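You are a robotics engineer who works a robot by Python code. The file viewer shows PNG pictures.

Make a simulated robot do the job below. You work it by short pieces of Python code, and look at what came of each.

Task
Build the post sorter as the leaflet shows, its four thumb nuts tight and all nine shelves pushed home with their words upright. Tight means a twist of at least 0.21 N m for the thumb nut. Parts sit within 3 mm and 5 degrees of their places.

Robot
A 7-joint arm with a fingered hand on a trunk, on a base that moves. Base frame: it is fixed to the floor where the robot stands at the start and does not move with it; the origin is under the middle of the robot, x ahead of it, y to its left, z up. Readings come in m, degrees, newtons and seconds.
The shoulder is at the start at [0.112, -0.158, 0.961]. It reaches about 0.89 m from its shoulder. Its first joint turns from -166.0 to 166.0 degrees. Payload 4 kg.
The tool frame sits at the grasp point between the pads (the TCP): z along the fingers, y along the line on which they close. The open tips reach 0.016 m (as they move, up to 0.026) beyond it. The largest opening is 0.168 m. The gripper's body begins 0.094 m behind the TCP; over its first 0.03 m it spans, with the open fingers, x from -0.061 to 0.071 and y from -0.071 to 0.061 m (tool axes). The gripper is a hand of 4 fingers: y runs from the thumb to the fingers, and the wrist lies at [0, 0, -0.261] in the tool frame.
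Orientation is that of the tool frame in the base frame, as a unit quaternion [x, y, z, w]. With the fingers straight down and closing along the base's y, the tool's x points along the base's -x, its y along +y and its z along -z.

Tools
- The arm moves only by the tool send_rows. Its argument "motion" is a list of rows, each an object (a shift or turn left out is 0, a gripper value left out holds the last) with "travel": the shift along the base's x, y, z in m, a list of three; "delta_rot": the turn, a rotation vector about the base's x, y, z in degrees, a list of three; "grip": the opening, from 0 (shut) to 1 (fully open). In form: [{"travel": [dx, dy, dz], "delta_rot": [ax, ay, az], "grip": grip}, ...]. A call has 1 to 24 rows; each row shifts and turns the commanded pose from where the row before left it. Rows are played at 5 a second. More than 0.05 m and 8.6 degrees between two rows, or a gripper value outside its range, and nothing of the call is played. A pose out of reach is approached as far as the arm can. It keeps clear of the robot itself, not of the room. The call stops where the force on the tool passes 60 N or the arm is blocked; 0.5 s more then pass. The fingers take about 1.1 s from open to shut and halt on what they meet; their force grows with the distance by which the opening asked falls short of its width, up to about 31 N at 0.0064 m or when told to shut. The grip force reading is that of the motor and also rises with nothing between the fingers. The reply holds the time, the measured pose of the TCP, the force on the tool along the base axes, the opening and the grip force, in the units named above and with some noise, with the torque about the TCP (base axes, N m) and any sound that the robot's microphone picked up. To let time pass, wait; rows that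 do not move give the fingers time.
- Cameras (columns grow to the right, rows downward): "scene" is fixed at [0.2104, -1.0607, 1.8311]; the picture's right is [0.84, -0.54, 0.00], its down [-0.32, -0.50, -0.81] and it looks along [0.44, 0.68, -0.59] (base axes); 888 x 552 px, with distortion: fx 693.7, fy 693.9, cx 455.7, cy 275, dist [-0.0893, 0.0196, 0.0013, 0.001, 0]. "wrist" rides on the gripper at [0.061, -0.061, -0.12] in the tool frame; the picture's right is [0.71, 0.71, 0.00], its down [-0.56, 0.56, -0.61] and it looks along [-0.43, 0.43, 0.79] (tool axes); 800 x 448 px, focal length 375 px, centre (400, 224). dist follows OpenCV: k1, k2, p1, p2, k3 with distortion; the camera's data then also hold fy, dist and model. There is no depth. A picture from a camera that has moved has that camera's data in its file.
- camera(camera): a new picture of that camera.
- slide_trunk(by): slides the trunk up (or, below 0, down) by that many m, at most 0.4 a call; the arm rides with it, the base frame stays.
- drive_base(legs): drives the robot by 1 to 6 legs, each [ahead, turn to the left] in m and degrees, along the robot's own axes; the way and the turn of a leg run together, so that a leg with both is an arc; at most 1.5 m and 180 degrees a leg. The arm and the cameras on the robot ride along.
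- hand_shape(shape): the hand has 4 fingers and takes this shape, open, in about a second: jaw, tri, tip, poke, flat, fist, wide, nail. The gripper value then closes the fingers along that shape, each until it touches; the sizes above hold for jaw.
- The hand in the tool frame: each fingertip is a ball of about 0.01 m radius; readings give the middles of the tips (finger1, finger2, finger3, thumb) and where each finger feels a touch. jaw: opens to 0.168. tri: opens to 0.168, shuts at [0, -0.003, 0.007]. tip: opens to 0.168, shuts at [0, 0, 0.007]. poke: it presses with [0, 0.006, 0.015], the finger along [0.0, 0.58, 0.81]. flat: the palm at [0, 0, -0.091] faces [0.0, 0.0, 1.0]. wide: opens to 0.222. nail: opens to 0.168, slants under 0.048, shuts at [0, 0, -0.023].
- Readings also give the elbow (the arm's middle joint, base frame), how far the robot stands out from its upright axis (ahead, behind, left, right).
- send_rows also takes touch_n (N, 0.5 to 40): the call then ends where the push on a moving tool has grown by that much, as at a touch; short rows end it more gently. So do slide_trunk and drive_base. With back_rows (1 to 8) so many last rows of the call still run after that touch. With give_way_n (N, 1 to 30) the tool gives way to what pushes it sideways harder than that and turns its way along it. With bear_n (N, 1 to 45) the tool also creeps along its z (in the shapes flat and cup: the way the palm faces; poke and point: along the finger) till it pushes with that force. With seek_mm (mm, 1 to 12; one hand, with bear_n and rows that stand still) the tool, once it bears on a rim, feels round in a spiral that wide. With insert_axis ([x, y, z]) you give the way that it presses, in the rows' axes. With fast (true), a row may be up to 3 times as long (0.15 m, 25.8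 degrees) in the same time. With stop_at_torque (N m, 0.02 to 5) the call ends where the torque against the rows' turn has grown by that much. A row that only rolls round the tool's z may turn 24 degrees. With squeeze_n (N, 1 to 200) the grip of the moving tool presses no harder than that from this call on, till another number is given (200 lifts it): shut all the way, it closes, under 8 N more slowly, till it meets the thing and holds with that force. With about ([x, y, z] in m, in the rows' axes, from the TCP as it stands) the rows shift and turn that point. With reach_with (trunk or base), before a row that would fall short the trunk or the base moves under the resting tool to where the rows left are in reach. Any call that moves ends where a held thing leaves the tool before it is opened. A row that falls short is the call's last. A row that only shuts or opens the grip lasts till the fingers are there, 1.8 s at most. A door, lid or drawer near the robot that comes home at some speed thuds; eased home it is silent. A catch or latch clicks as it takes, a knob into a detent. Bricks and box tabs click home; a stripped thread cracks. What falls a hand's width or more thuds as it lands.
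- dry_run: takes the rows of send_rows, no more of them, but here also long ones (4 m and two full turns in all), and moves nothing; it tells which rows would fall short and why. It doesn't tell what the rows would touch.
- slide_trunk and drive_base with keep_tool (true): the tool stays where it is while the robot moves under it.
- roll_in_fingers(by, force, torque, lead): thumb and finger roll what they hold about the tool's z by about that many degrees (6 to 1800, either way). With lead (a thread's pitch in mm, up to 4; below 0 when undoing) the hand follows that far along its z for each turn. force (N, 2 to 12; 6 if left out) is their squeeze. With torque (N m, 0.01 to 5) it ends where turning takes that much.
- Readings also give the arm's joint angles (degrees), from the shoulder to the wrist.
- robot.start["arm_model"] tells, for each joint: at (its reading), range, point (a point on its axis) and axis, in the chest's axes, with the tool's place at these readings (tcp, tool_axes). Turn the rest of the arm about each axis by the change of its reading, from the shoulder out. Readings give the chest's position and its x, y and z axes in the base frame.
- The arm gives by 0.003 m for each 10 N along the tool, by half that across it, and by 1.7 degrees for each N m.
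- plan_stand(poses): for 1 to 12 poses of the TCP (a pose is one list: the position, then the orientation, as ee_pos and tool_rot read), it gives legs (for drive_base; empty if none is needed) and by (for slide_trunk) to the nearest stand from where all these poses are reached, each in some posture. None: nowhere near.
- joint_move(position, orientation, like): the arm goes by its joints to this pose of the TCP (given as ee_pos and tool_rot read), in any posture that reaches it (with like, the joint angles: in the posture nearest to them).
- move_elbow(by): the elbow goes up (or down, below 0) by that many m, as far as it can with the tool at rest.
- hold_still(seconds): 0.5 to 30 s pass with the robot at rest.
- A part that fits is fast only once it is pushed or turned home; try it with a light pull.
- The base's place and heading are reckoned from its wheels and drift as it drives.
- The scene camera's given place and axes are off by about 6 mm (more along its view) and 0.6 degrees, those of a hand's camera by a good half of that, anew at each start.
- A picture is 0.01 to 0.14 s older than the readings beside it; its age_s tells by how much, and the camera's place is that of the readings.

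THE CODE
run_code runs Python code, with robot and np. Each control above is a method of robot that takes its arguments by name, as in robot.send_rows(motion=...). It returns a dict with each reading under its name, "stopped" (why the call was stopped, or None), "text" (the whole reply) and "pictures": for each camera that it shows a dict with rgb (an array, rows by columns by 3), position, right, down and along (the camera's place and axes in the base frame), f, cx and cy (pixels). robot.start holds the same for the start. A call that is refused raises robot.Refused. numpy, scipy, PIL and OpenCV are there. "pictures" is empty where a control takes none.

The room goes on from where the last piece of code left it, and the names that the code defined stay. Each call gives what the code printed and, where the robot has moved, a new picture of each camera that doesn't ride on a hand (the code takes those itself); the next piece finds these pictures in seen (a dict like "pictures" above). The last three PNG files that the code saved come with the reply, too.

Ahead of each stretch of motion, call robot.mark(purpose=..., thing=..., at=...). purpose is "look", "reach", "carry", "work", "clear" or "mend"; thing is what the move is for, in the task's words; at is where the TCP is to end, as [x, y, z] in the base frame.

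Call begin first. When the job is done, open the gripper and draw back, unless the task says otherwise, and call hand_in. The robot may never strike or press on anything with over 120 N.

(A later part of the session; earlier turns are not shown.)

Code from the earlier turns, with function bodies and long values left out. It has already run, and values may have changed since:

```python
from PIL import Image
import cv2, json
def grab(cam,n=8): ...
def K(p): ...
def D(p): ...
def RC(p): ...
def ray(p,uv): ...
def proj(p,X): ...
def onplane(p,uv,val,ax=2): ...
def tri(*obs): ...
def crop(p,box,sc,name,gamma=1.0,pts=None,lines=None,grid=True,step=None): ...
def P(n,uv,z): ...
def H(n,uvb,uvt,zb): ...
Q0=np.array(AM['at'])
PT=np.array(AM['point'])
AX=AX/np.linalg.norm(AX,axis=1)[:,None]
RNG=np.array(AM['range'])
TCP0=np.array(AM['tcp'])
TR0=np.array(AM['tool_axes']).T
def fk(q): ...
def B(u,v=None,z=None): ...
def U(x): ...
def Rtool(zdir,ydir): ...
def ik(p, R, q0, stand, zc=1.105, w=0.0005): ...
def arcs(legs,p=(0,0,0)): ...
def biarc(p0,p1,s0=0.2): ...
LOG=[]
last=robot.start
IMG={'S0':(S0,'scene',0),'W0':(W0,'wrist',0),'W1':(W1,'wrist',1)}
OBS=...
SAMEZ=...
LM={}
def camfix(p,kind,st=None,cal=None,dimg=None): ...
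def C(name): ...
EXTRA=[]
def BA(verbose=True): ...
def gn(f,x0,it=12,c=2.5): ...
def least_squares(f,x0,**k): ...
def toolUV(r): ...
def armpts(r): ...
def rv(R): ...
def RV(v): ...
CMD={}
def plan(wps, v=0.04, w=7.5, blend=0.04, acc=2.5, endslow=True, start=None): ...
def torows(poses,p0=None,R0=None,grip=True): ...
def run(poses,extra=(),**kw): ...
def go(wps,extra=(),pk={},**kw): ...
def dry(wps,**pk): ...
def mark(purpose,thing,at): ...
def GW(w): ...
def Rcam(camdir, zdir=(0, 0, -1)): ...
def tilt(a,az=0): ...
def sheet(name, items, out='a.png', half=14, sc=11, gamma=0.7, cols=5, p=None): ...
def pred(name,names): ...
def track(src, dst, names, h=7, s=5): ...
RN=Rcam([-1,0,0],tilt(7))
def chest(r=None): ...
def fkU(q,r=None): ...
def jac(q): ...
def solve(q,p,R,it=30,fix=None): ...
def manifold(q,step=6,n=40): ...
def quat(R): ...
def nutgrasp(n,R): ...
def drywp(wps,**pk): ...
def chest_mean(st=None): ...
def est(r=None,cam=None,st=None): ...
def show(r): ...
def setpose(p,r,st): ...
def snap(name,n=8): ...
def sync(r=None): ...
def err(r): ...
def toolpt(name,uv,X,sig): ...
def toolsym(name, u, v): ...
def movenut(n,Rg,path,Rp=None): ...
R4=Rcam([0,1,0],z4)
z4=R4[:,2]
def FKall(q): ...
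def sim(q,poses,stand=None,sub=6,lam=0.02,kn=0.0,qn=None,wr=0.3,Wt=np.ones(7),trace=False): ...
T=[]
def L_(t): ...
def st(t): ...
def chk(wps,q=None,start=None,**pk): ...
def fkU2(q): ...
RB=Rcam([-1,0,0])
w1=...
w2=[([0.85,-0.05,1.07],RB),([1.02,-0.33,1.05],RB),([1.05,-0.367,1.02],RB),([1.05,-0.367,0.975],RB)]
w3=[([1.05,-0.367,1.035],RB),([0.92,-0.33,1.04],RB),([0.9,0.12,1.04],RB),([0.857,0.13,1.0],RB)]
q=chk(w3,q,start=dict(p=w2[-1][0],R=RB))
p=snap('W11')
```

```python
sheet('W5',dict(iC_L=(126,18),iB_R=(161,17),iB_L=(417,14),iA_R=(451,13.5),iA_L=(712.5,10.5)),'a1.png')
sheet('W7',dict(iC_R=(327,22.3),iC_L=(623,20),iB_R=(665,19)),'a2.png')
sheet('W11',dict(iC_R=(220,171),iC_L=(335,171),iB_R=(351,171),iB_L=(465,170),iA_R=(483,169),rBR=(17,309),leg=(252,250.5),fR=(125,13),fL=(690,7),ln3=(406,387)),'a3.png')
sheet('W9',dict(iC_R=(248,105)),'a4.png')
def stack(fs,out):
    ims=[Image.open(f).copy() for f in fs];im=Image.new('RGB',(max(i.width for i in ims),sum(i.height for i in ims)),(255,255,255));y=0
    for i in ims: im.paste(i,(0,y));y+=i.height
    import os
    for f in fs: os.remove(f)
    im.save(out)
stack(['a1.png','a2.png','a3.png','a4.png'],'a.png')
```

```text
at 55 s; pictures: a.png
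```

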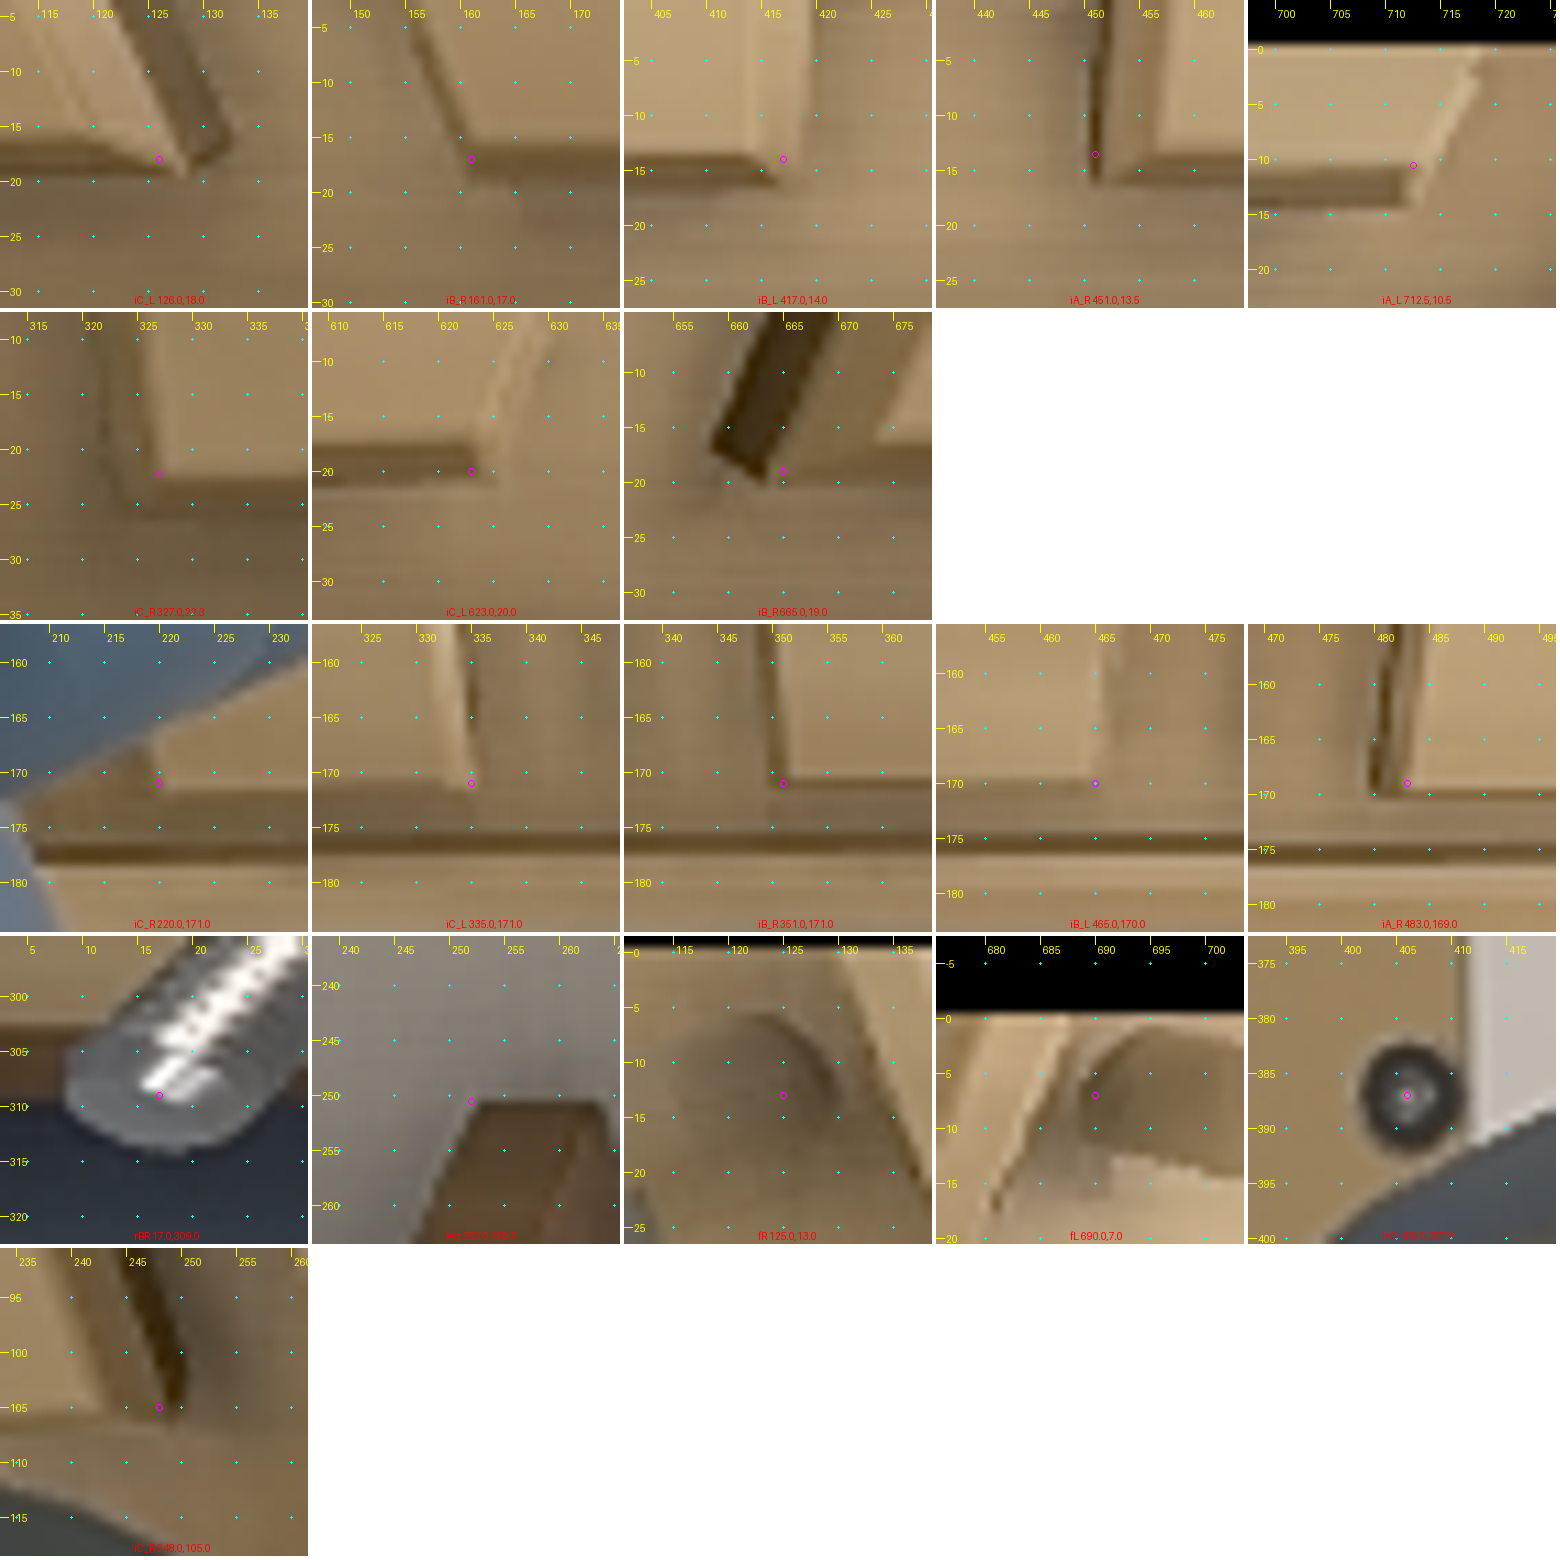

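```python
OBS['W5'].update(iC_L=(121.5,16.3),iB_R=(161.3,16.0),iB_L=(413.7,13.5),iA_R=(456.5,13.3),iA_L=(712.7,10.6))
OBS['W7'].update(iC_R=(327.2,22.4),iC_L=(623.3,17.4),iB_R=(673.3,16.5))
OBS['W11']=dict(iC_R=(220,171.3),iC_L=(332.5,170.6),iB_R=(351.7,170.3),iB_L=(464.3,169.5),iA_R=(483.3,169.3),rBR=(17.5,308.8),leg=(252.7,250.5))
OBS['W9'].update(iC_R=(243.3,105))
SAMEZ.append(['iC_R','iC_L','iB_R','iB_L','iA_R','iA_L'])
for n in('g3b','g3f'):
    for o in OBS.values(): o.pop(n,None)
    LM.pop(n)
SAMEZ=[g for g in SAMEZ if 'g3b' not in g]
BA()
zi=LM['iB_R'][2]
c5,c7=C('W5'),C('W7')
for dz in (0.002,0.003):
  print('chamfer',dz,onplane(c5,(128.7,19.6),zi-dz),onplane(c7,(663.3,20.6),zi-dz),onplane(c5,(417,16.4),zi-dz),onplane(c5,(451.5,16.4),zi-dz))
for dz in (0.005,0.006,0.007): print('floor',dz,onplane(c7,(658.4,17.2),zi-dz),onplane(c5,(133,16.7),zi-dz),'plate corners',onplane(c7,(223,65),zi-dz),onplane(c5,(784.5,47),zi-dz))
print('rim top front edge',onplane(c7,(272.5,52.7),zi),onplane(c5,(750,36.7),zi),'rim chamfer low',onplane(c7,(300,45),zi-0.0025),onplane(c5,(700,30.7),zi-0.0025))
print('side rims top inner',onplane(c7,(281.5,42),zi),onplane(c5,(746,26.3),zi),'low',onplane(c7,(289.5,44.5),zi-0.0025),onplane(c5,(735.7,29.7),zi-0.0025))
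```

```text
S0 rms 0.21 {}
W0 rms 0.06 {}
W1 rms 0.12 {}
W3 rms 0.25 {}
W2 rms 0.14 {}
W4 rms 0.13 {}
W5 rms 0.13 {}
W7 rms 0.23 {}
W9 rms 0.19 {}
W11 rms 0.24 {}
scene [-0.0061 -0.0041 -0.0053 -0.0068 -0.0124  0.0013] 
wrist [-0.0015 -0.0002  0.0001 -0.0035  0.0013  0.0028] sd [0.0004 0.0019 0.002  0.0013 0.0014 0.0017] 
stand {0: array([-0.0113,  0.0045,  0.0035]), 1: array([ 0.0019, -0.0002, -0.0029])}
N1 [ 0.6223 -0.0106  0.821 ] [0.8 0.9 2.8]
N2 [0.9245 0.193  0.821 ] [0.8 0.5 2.8]
N3 [ 0.9125 -0.0233  0.8209] [0.6 0.5 2.8]
N4 [ 0.923  -0.0829  0.8209] [0.6 0.6 2.8]
bkL [ 1.0526 -0.1607  0.9863] [4.2 2.8 4.3]
bkR [ 1.0564 -0.5759  0.9863] [4.6 2.4 4.4]
hBL [ 0.9814 -0.14    0.8487] [0.6 0.7 2.8]
hBR [ 0.9843 -0.5935  0.8487] [1.3 1.  2.8]
hFL [ 0.8612 -0.141   0.8487] [0.6 0.6 2.8]
hFR [ 0.8655 -0.5947  0.8487] [1.7 1.4 2.8]
hold [ 1.0545 -0.2053  0.8339] [2.7 1.5 4. ]
iA_L [0.8483 0.3303 0.8249] [1.  0.9 2.8]
iA_R [0.8498 0.2144 0.8249] [0.8 0.6 2.8]
iB_L [0.8499 0.1949 0.8249] [0.8 0.5 2.8]
iB_R [0.8512 0.0798 0.8252] [0.6 0.5 2.8]
iC_L [0.8516 0.061  0.8246] [0.6 0.5 2.8]
iC_R [ 0.8526 -0.0543  0.8248] [0.6 0.5 2.8]
leg [ 0.9808 -0.0586  0.8022] [0.6 0.6 2.8]
lfR [ 0.9788 -0.0524  0.9558] [0.7 0.6 2.8]
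ln1 [ 0.9909 -0.0182  0.9781] [0.8 0.6 2.8]
ln2 [ 1.0109 -0.0181  1.0126] [0.8 0.7 2.7]
rBL [0.8235 0.3637 1.0209] [1.2 1.  2.7]
rBR [ 0.8292 -0.0898  1.0209] [0.6 0.6 2.7]
rFL [0.7054 0.3628 1.0209] [1.9 2.6 2.7]
rFR [ 0.7094 -0.091   1.0209] [0.8 1.  2.7]
sh1 [ 0.7868 -0.1527  0.9334] [1.  1.2 3. ]
sh4 [ 0.786  -0.2468  0.9335] [1. 1. 3.]
sh7 [ 0.7863 -0.3397  0.9335] [1.  0.9 3. ]
stF [ 0.9762 -0.0707  0.9509] [0.7 0.6 2.8]
tBL [ 1.0243 -0.1244  0.8487] [0.9 0.9 2.8]
tBR [ 1.0268 -0.6078  0.8486] [1.4 1.1 2.8]
tFR [ 0.823  -0.6105  0.8487] [1.7 1.4 2.8]
chamfer 0.002 [0.8534 0.0627 0.8232] [0.8533 0.0781 0.8232] [0.8516 0.1965 0.8232] [0.8516 0.2124 0.8232]
chamfer 0.003 [0.8536 0.0621 0.8222] [0.8536 0.0787 0.8222] [0.8519 0.1966 0.8222] [0.8518 0.2126 0.8222]
floor 0.005 [0.853  0.0774 0.8202] [0.853  0.0634 0.8202] plate corners [ 0.8706 -0.1024  0.8202] [0.8657 0.3789 0.8202]
floor 0.006 [0.8533 0.0781 0.8192] [0.8533 0.0628 0.8192] plate corners [ 0.871  -0.1029  0.8192] [0.8661 0.3799 0.8192]
floor 0.007 [0.8536 0.0787 0.8182] [0.8536 0.0621 0.8182] plate corners [ 0.8714 -0.1034  0.8182] [0.8664 0.3809 0.8182]
rim top front edge [ 0.8637 -0.0782  0.8252] [0.8593 0.3543 0.8252] rim chamfer low [ 0.8617 -0.067   0.8227] [0.8575 0.331  0.8227]
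side rims top inner [ 0.8596 -0.0735  0.8252] [0.8548 0.3494 0.8252] low [ 0.8615 -0.0712  0.8227] [0.857  0.3476 0.8227]
at 55 s; pictures: none, as the robot has not moved
```

```python
def nutcon(name,uv,xy):
    def f(lm,cal):
        c=camfix(IMG[name][0],'wrist',None,cal);pt,R=IMG[name][0]['tool']
        X=pt+R@np.array([xy[0],xy[1],0.007]);Y=onplane(c,uv,lm['N3'][2]);return (Y-X)[:2]/0.0006
    return f
EXTRA+= [nutcon('W6',(408.3,207.8),(0,0.0019)),nutcon('W8',(404.5,200),(0.0004,-0.0012)),nutcon('W10',(404.5,204.5),(0,0.0008))]
BA(False);print(LM['leg'],LM['N3'],LM['iB_R'],LM['bkL'],LM['bkR'])
YAW=0.64
RB=RV([0,0,0.55])@Rcam([-1,0,0])
w2=[([0.85,-0.05,1.065],RB,GW(0.06)),([0.93,-0.28,1.05],RB,GW(0.04)),([0.98,-0.368,1.03],RB,GW(0.035))]
chk(w2);drywp(w2)
r=go(w2)
p=snap('W12');crop(p,(0,0,800,448),2,'a.png',0.7,pts=proj(C('W12'),[LM[n] for n in('bkL','bkR','hBL','hBR','tBL','tBR','hold')]))
```

```text
S0 rms 0.21 {}
W0 rms 0.06 {}
W1 rms 0.12 {}
W3 rms 0.25 {}
W2 rms 0.14 {}
W4 rms 0.13 {}
W5 rms 0.13 {}
W7 rms 0.23 {}
W9 rms 0.19 {}
W11 rms 0.24 {}
scene [-0.0057 -0.0035 -0.0048 -0.0068 -0.0126  0.0011] 
wrist [-0.0018 -0.0008  0.0005 -0.0036  0.0015  0.0026] sd [0.0003 0.0017 0.0017 0.0012 0.0014 0.0015] 
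stand {0: array([-0.0112,  0.0045,  0.0035]), 1: array([ 0.0019, -0.    , -0.0029])}
[ 0.9806 -0.0587  0.8015] [ 0.9123 -0.0235  0.8203] [0.8511 0.0796 0.8245] [ 1.0525 -0.1607  0.9856] [ 1.0564 -0.5759  0.9856]
rows 16 end [-10.  43.  35.  63.  -0.  82. -78.] err 0.0 
  min [-73.  43.  -4.  63.  -0.  70. -78.] max [-10.  59.  35. 114.  -0.  82. -25.]
every row is in reach
t 58.8 stop None uvz [ 0.9796 -0.3658  1.0311] F [ 1.  -1.1 -0.1] T [ 0.02 -0.    0.01] w 0.0339 gf 0.0 q [-9.9, 42.7, 34.8, 63.4, 2.1, 82.0, -80.1] chest z 1.102
   est [ 0.9793 -0.3658  1.0307] est-cmd mm [-0.7  2.2  0.7] deg [-0.12  0.32  0.3 ]
   >> ["joints allow a turn about the tool's z of: [310.0, -100.0]"]
at 59 s; pictures: scene, a.png
```

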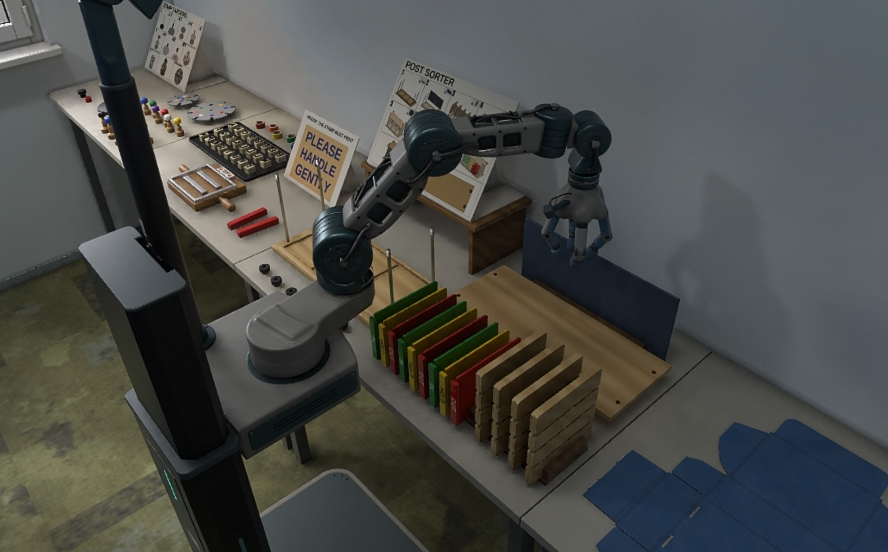

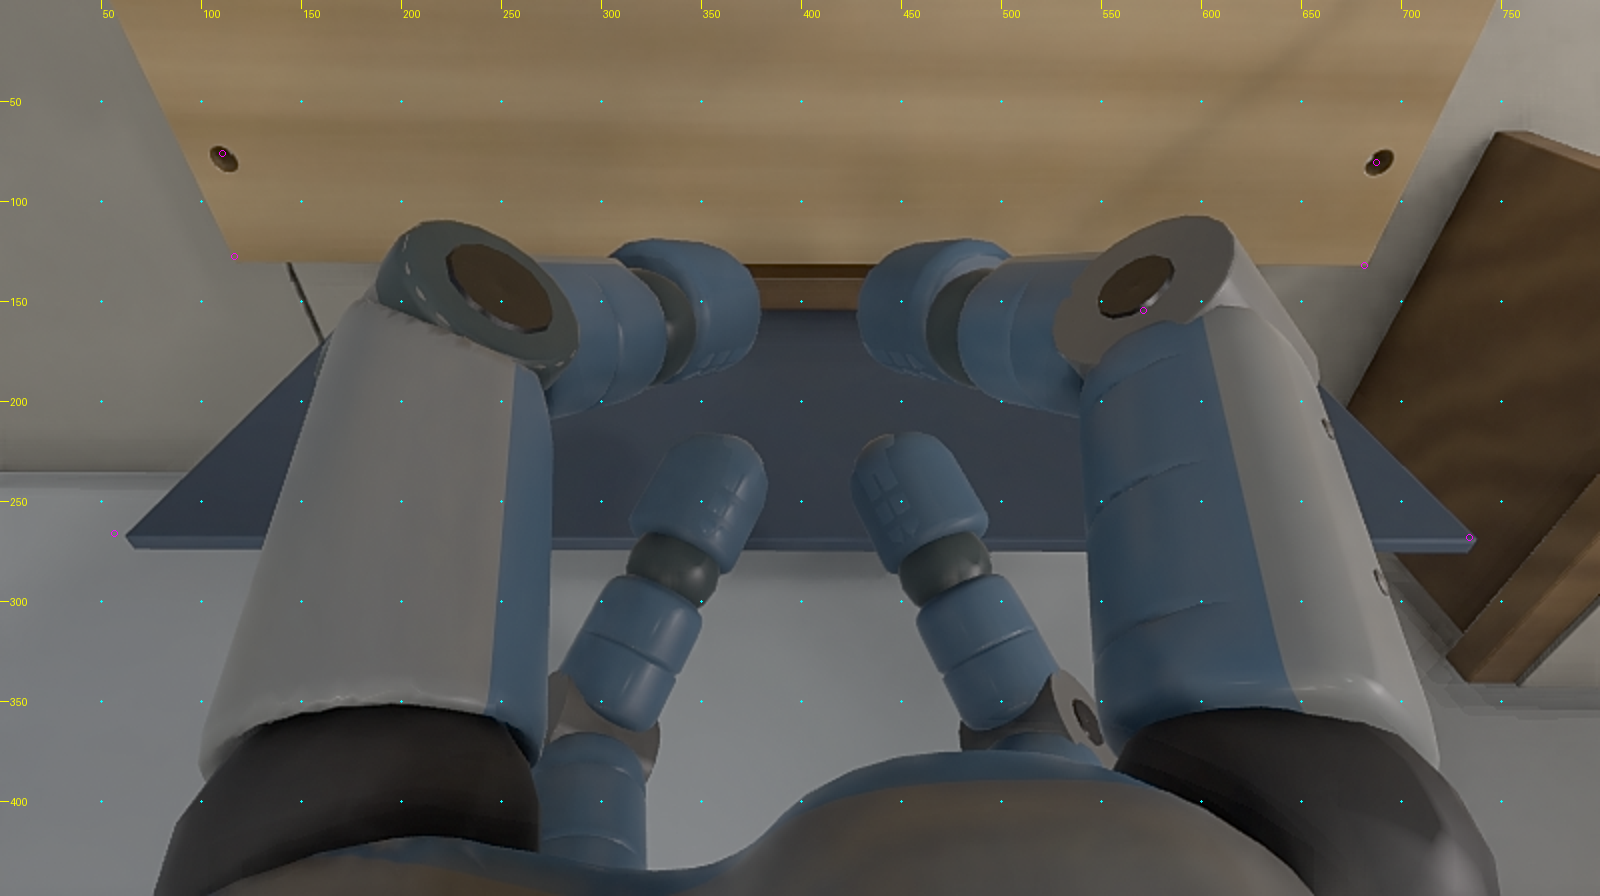

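```python
sheet('W12',dict(bkR=(62.5,268),bkL=(737,269.5),hBR=(111.5,79),hBL=(689,80.5),tBR=(116,130),tBL=(683,132),leg=(747,65.5),stF=(733,341)),'a1.png',cols=5)
sheet('W1',dict(bkL=OBS['W1']['bkL']),'a2.png')
sheet('S0',dict(bkL=OBS['S0']['bkL'],bkR=OBS['S0']['bkR']),'a3.png')
stack(['a1.png','a2.png','a3.png'],'a.png')
```

```text
at 59 s; pictures: a.png
```

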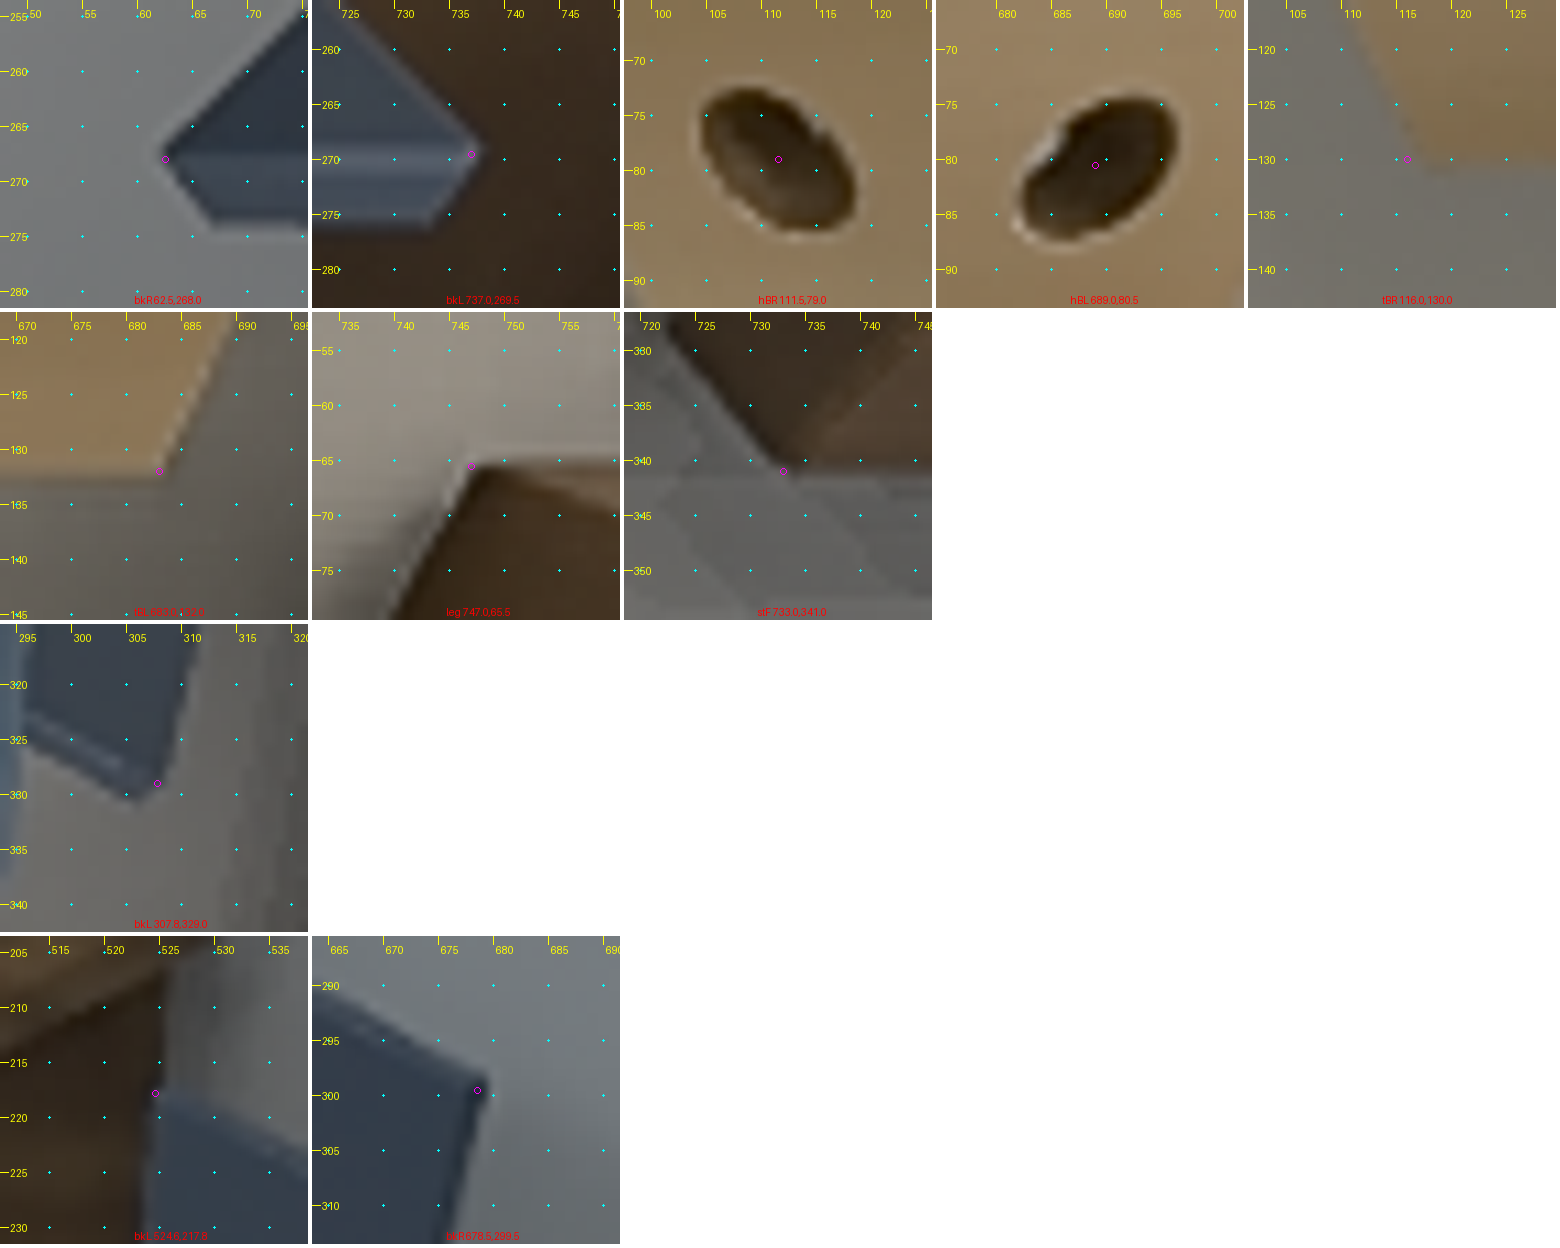

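```python
OBS['W12']=dict(bkR=(62.2,267.3),bkL=(738,268.7),hBR=(111.5,79.2),hBL=(689,80.8),tBR=(117,130.7),tBL=(683.2,132.5),leg=(747.3,65.5))
OBS['S0']['bkR']=(677.3,299.7);OBS['W1']['bkL']=(308,328.4)
BA(False)
for n in('bkL','bkR','hBL','hBR','hFL','hFR','tBL','tBR','tFR','rBL','rBR','rFL','rFR','iB_R'):print(n,LM[n])
c=C('W12');print(onplane(c,(66.7,274.2),LM['bkL'][2]),onplane(c,(733.3,276),LM['bkL'][2]))
print('holder slot front edge',onplane(c,(400,154.5),0.833))
```

```text
S0 rms 0.24 {}
W0 rms 0.12 {}
W1 rms 0.15 {}
W3 rms 0.24 {}
W2 rms 0.16 {}
W4 rms 0.12 {}
W5 rms 0.13 {}
W7 rms 0.2 {}
W9 rms 0.2 {}
W11 rms 0.25 {}
W12 rms 0.16 {}
scene [-0.0052 -0.0061 -0.0049 -0.0082 -0.013  -0.0005] 
wrist [-0.0017 -0.0005  0.0005 -0.0025  0.0012  0.0019] sd [0.0003 0.0016 0.0017 0.0011 0.0012 0.0012] 
stand {0: array([-0.0106,  0.0045,  0.0041]), 1: array([ 0.0018, -0.    , -0.0016])}
bkL [ 1.0522 -0.1596  0.9856]
bkR [ 1.0566 -0.5727  0.9853]
hBL [ 0.9811 -0.1399  0.8485]
hBR [ 0.9856 -0.5933  0.8485]
hFL [ 0.8611 -0.1411  0.8485]
hFR [ 0.8668 -0.5944  0.8485]
tBL [ 1.024  -0.1242  0.8486]
tBR [ 1.0284 -0.6077  0.8485]
tFR [ 0.8244 -0.6102  0.8485]
rBL [0.823  0.363  1.0205]
rBR [ 0.8292 -0.0898  1.0205]
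rFL [0.7041 0.3613 1.0205]
rFR [ 0.7094 -0.0911  1.0206]
iB_R [0.851  0.0795 0.8248]
[ 1.0622 -0.5727  0.9856] [ 1.0585 -0.1588  0.9856]
holder slot front edge [ 1.0559 -0.3663  0.833 ]
at 59 s; pictures: none, as the robot has not moved
```

```python
RB=RV([0,0,0.6])@Rcam([-1,0,0])
gb=np.array([1.0574,-0.3662,0.965])
w=[([1.03,-0.3662,1.022],RB),([1.0574,-0.3662,1.012],RB),(gb,RB)]
chk(w);drywp(w)
r=go(w,pk=dict(v=0.025,blend=0.015))
```

```text
rows 6 end [ -1.  28.  54.  44.  -0.  82. -71.] err 0.0 
  min [ -9.  25.  37.  39.  -0.  82. -77.] max [  1.  41.  54.  61.  -0.  88. -71.]
every row is in reach
t 60.9 stop None uvz [ 1.0582 -0.3669  0.9671] F [-0.2 -0.5 -0.3] T [ 0.03 -0.02 -0.01] w 0.0348 gf 0.1 q [1.1, 24.1, 53.0, 44.9, 2.1, 82.4, -72.6] chest z 1.102
   est [ 1.0584 -0.3656  0.9666] est-cmd mm [1.  0.6 1.6] deg [-0.14  0.3   0.3 ]
   >> ["joints allow a turn about the tool's z of: [280.0, -100.0]"]
at 61 s; pictures: scene
```

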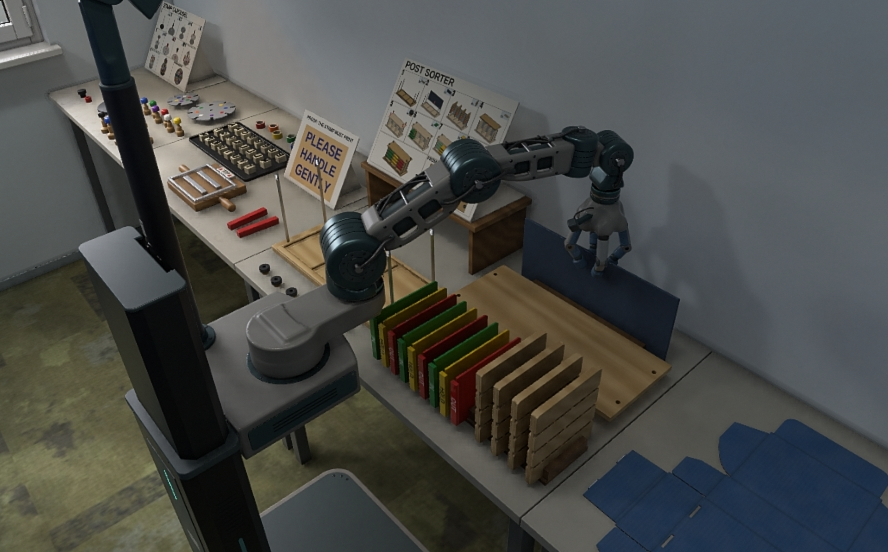

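```python
sync()
r=run(plan([(gb,RB)],v=0.002)[-1:],extra=[dict(grip=0.0)],squeeze_n=200)
print(r['fingertips'])
CMD['g']=0.0
mark('carry','back',[0.857,0.138,0.98])
r=go([(gb+[0,0,0.052],RB)],pk=dict(v=0.015),extra=[{},{}])
print(r['fingertips'])
p=snap('W13');crop(p,(0,0,800,448),2,'a.png',0.7)
```

```text
t 62.4 stop None uvz [ 1.0572 -0.3665  0.9655] F [ 0.2 -0.6  0.2] T [-0.02 -0.04 -0.03] w 0.008 gf 30.8 q [0.4, 25.9, 52.5, 46.0, -1.3, 81.5, -69.7] chest z 1.102
   est [ 1.0573 -0.3661  0.9654] est-cmd mm [-0.1  0.1  0.4] deg [ 0.19 -0.09 -0.33]
   >> ['touch: [[0.008, 0.0036, 0.0063], [0.0039, 0.0098, 0.0065], [-0.0102, -0.0052, 0.0062], [-0.0042, -0.0071, 0.006]]', "joints allow a turn about the tool's z of: [280.0, -100.0]"]
[[0.0138, 0.0006, 0.0065], [-0.0006, 0.013, 0.0068], [-0.0142, -0.0003, 0.0063], [0.0003, -0.0121, 0.0055]]
t 64.2 stop None uvz [ 1.0572 -0.3672  1.0157] F [-0.8 -0.1 -3.6] T [-0.   -0.01  0.02] w 0.0089 gf 30.8 q [7.5, 17.2, 50.1, 40.3, -5.2, 89.7, -64.3] chest z 1.102
   est [ 1.0567 -0.3664  1.0156] est-cmd mm [-0.7 -0.2 -1.4] deg [ 0.03  0.04 -0.22]
   >> ['mean force: [-0.14, 0.46, -2.89]', 'touch: [[0.0078, 0.0044, 0.0048], [0.0039, 0.009, 0.0073], [-0.009, -0.0039, 0.0057], [-0.0042, -0.0073, 0.007]]', "joints allow a turn about the tool's z of: [260.0, -130.0]"]
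[[0.0123, 0.0004, 0.0046], [-0.0001, 0.0131, 0.0072], [-0.0136, -0.0006, 0.0057], [0.0003, -0.0121, 0.0055]]
at 64 s; pictures: scene, a.png
```

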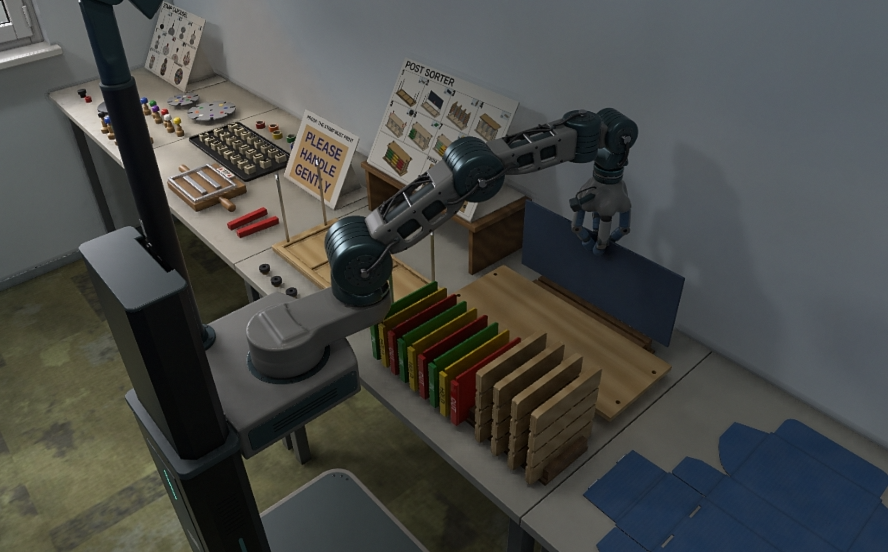

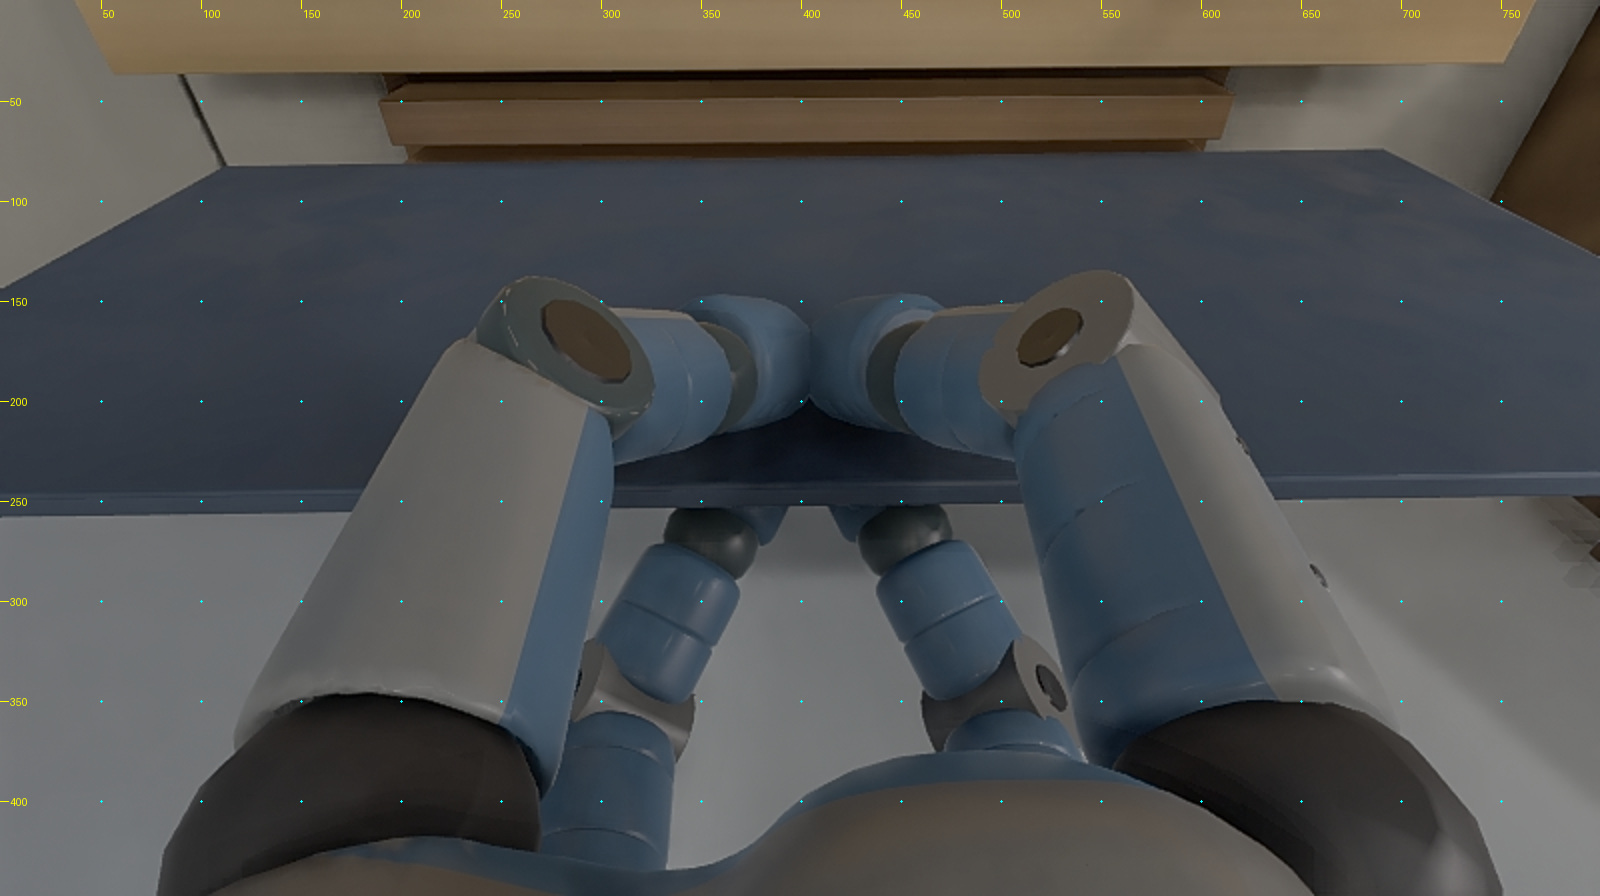

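```python
def edge_pts(p,a,b,w=4,n=None,thr=3):
    # sub-pixel edge points near the picture line a-b
    a=np.array(a,float);b=np.array(b,float);L=np.linalg.norm(b-a);t=(b-a)/L;nn=np.array([-t[1],t[0]])
    n=n or max(3,int(L/4));s=np.arange(-w,w+.01,0.25);out=[];im=p['rgb'].astype(np.float32)
    for k in np.linspace(0,1,n):
        c=a+(b-a)*k;G=(c+s[:,None,None]*nn+np.arange(-2,2.1,1)[None,:,None]*t).astype(np.float32)
        if G.min()<1 or G[...,0].max()>im.shape[1]-2 or G[...,1].max()>im.shape[0]-2: continue
        pr=cv2.remap(im,G[...,0],G[...,1],cv2.INTER_CUBIC).mean(1);g=np.linalg.norm(pr[4:]-pr[:-4],axis=1);i=g.argmax()
        if g[i]<thr or i in(0,len(g)-1): continue
        lo,hi=max(0,i-3),min(len(g),i+4);ww=np.maximum(g[lo:hi]-0.6*g[i],0);out.append(c+nn*(s[2:-2][lo:hi]@ww/ww.sum()))
    return np.array(out)
def fitline(P):
    P=np.array(P);w=np.ones(len(P))
    for it in range(6):
        m=(P*w[:,None]).sum(0)/w.sum();t=np.linalg.svd((P-m)*np.sqrt(w)[:,None])[2][0];n=np.array([-t[1],t[0]]);d=(P-m)@n;w=1/(1+(d/0.4)**2)
    return np.r_[n,-m@n]
def line(p,*segs,w=4): return fitline(np.concatenate([edge_pts(p,a,b,w) for a,b in segs]))
def isect(l1,l2): x=np.cross(l1,l2);return x[:2]/x[2]
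def backpose(name,cR,cL,L=0.4135):
    p=IMG[name][0];cR=np.array(cR);cL=np.array(cL)
    lb=line(p,(cR+(cL-cR)*0.02,cR+(cL-cR)*0.98),w=2.5)
    lr=line(p,(cR+[-8,4.3],cR+[-100,54]));ll=line(p,(cL+[8,4],cL+[95,47.5]))
    a,b=isect(lb,lr),isect(lb,ll);c=C(name)
    # side edges give the vanishing point = panel's own down direction
    dn=ray(c,isect(lr,ll));da,db=ray(c,a),ray(c,b)
    k=(da@dn)/(db@dn);s=L/np.linalg.norm(db*k-da);A=c['position']+da*s;Bq=c['position']+db*k*s
    print('px',a,b,'down',dn,'\nbottom R',A,'L',Bq,'mid',(A+Bq)/2,'yaw',np.degrees(np.arctan2(A[0]-Bq[0],Bq[1]-A[1])).round(2),'tcp',p['tool'][0]);return A,Bq,dn
A,Bq,dn=backpose('W13',(112.5,83),(691,74.5))
```

```text
px [112.2656  82.3553] [690.2627  73.8259] down [-0.0047 -0.012  -0.9999] 
bottom R [ 1.0558 -0.5723  0.8625] L [ 1.0496 -0.1589  0.8576] mid [ 1.0527 -0.3656  0.8601] yaw 0.87 tcp [ 1.0565 -0.3664  1.0157]
at 64 s; pictures: none, as the robot has not moved
```

```python
w=[([1.02,-0.366,1.028],RB),([0.915,-0.355,1.035],RB),([0.90,-0.2,1.035],RB),([0.885,0.12,1.025],RB),([0.857,0.138,1.0],RB),([0.857,0.138,0.992],RB)]
chk(w);drywp(w)
r=go(w,pk=dict(v=0.035),extra=[{},{}])
p=snap('W14');crop(p,(0,0,800,448),2,'a.png',0.7)
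```

```text
rows 19 end [-82.  66.  26.  85.  -0.  69. -30.] err 0.0 
  min [-82.  27.  21.  41.  -4.  69. -84.] max [  0.  81.  49.  85.  -0.  90. -30.]
every row is in reach
t 69.5 stop None uvz [0.856  0.1383 0.9912] F [-0.4  0.7 -2.5] T [ 0.02 -0.    0.03] w 0.0088 gf 30.7 q [-56.4, 34.4, 13.9, 102.5, -0.3, 63.4, -22.5] chest z 1.1018
   est [0.8558 0.1386 0.9915] est-cmd mm [-1.2  0.6 -0.5] deg [ 0.17 -0.17 -0.29]
   >> ['mean force: [-0.15, 0.31, -3.31]', 'touch: [[0.0083, 0.0038, 0.005], [0.0039, 0.0089, 0.0066], [-0.0091, -0.0034, 0.0056], [-0.004, -0.0073, 0.0057]]', "joints allow a turn about the tool's z of: [200.0, -160.0]"]
at 70 s; pictures: scene, a.png
```

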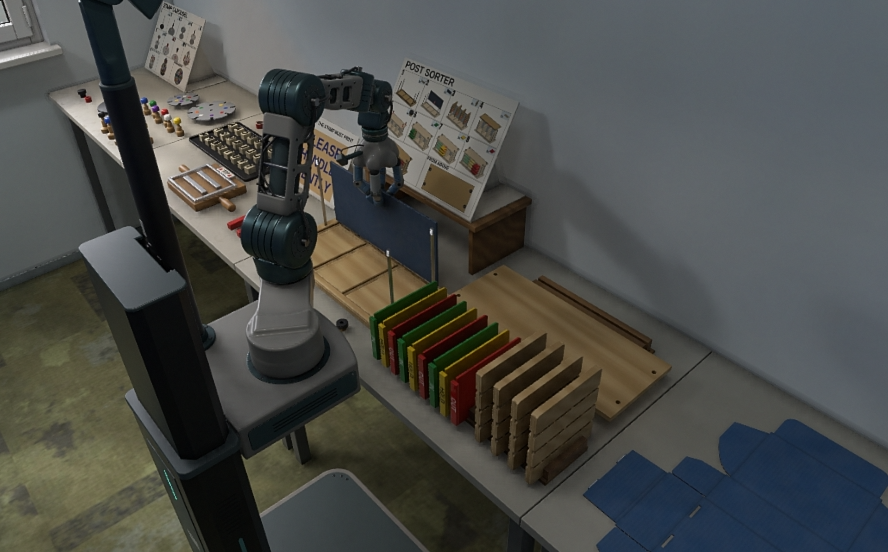

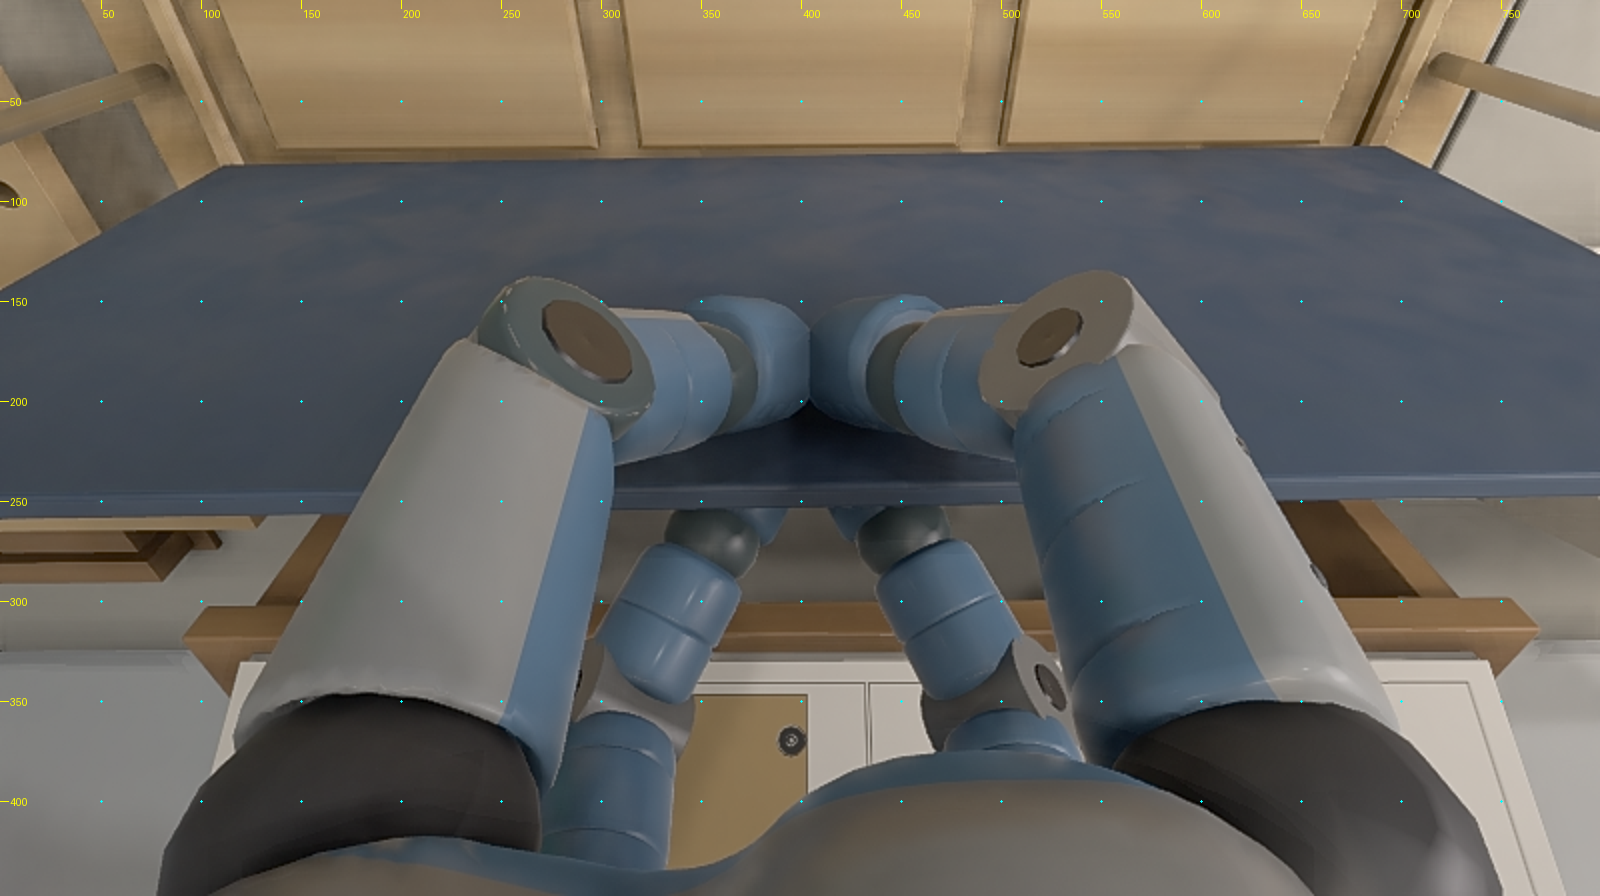

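```python
pr=pred('W14',['iC_R','iC_L','iB_R','iB_L','iA_R','iA_L','stF','lfR']);print(pr)
sheet('W14',pr,'a1.png',cols=5);
crop(IMG['W14'][0],(60,20,170,100),7,'a2.png',0.7);crop(IMG['W14'][0],(640,15,750,95),7,'a3.png',0.7)
a,b=Image.open('a2.png'),Image.open('a3.png');im=Image.new('RGB',(1560,560));im.paste(a,(0,0));im.paste(b,(785,0));im.save('a2.png');import os;os.remove('a3.png')
stack(['a1.png','a2.png'],'a.png')
A,Bq,dn=backpose('W14',(112,83),(691.5,73))
```

```text
{'iC_R': array([139.0118,  73.0203]), 'iC_L': array([295.5613,  72.0329]), 'iB_R': array([320.9988,  71.7503]), 'iB_L': array([477.2303,  70.2934]), 'iA_R': array([503.6122,  70.1586]), 'iA_L': array([660.8407,  68.5629]), 'stF': array([ 91.2059, 318.6182]), 'lfR': array([115.8168, 326.9389])}
px [111.6696  81.9843] [691.991   72.4111] down [-0.0125 -0.0013 -0.9999] 
bottom R [ 0.8551 -0.0685  0.8368] L [0.8472 0.3449 0.8364] mid [0.8511 0.1382 0.8366] yaw 1.11 tcp [0.8556 0.1385 0.9915]
at 70 s; pictures: a.png
```

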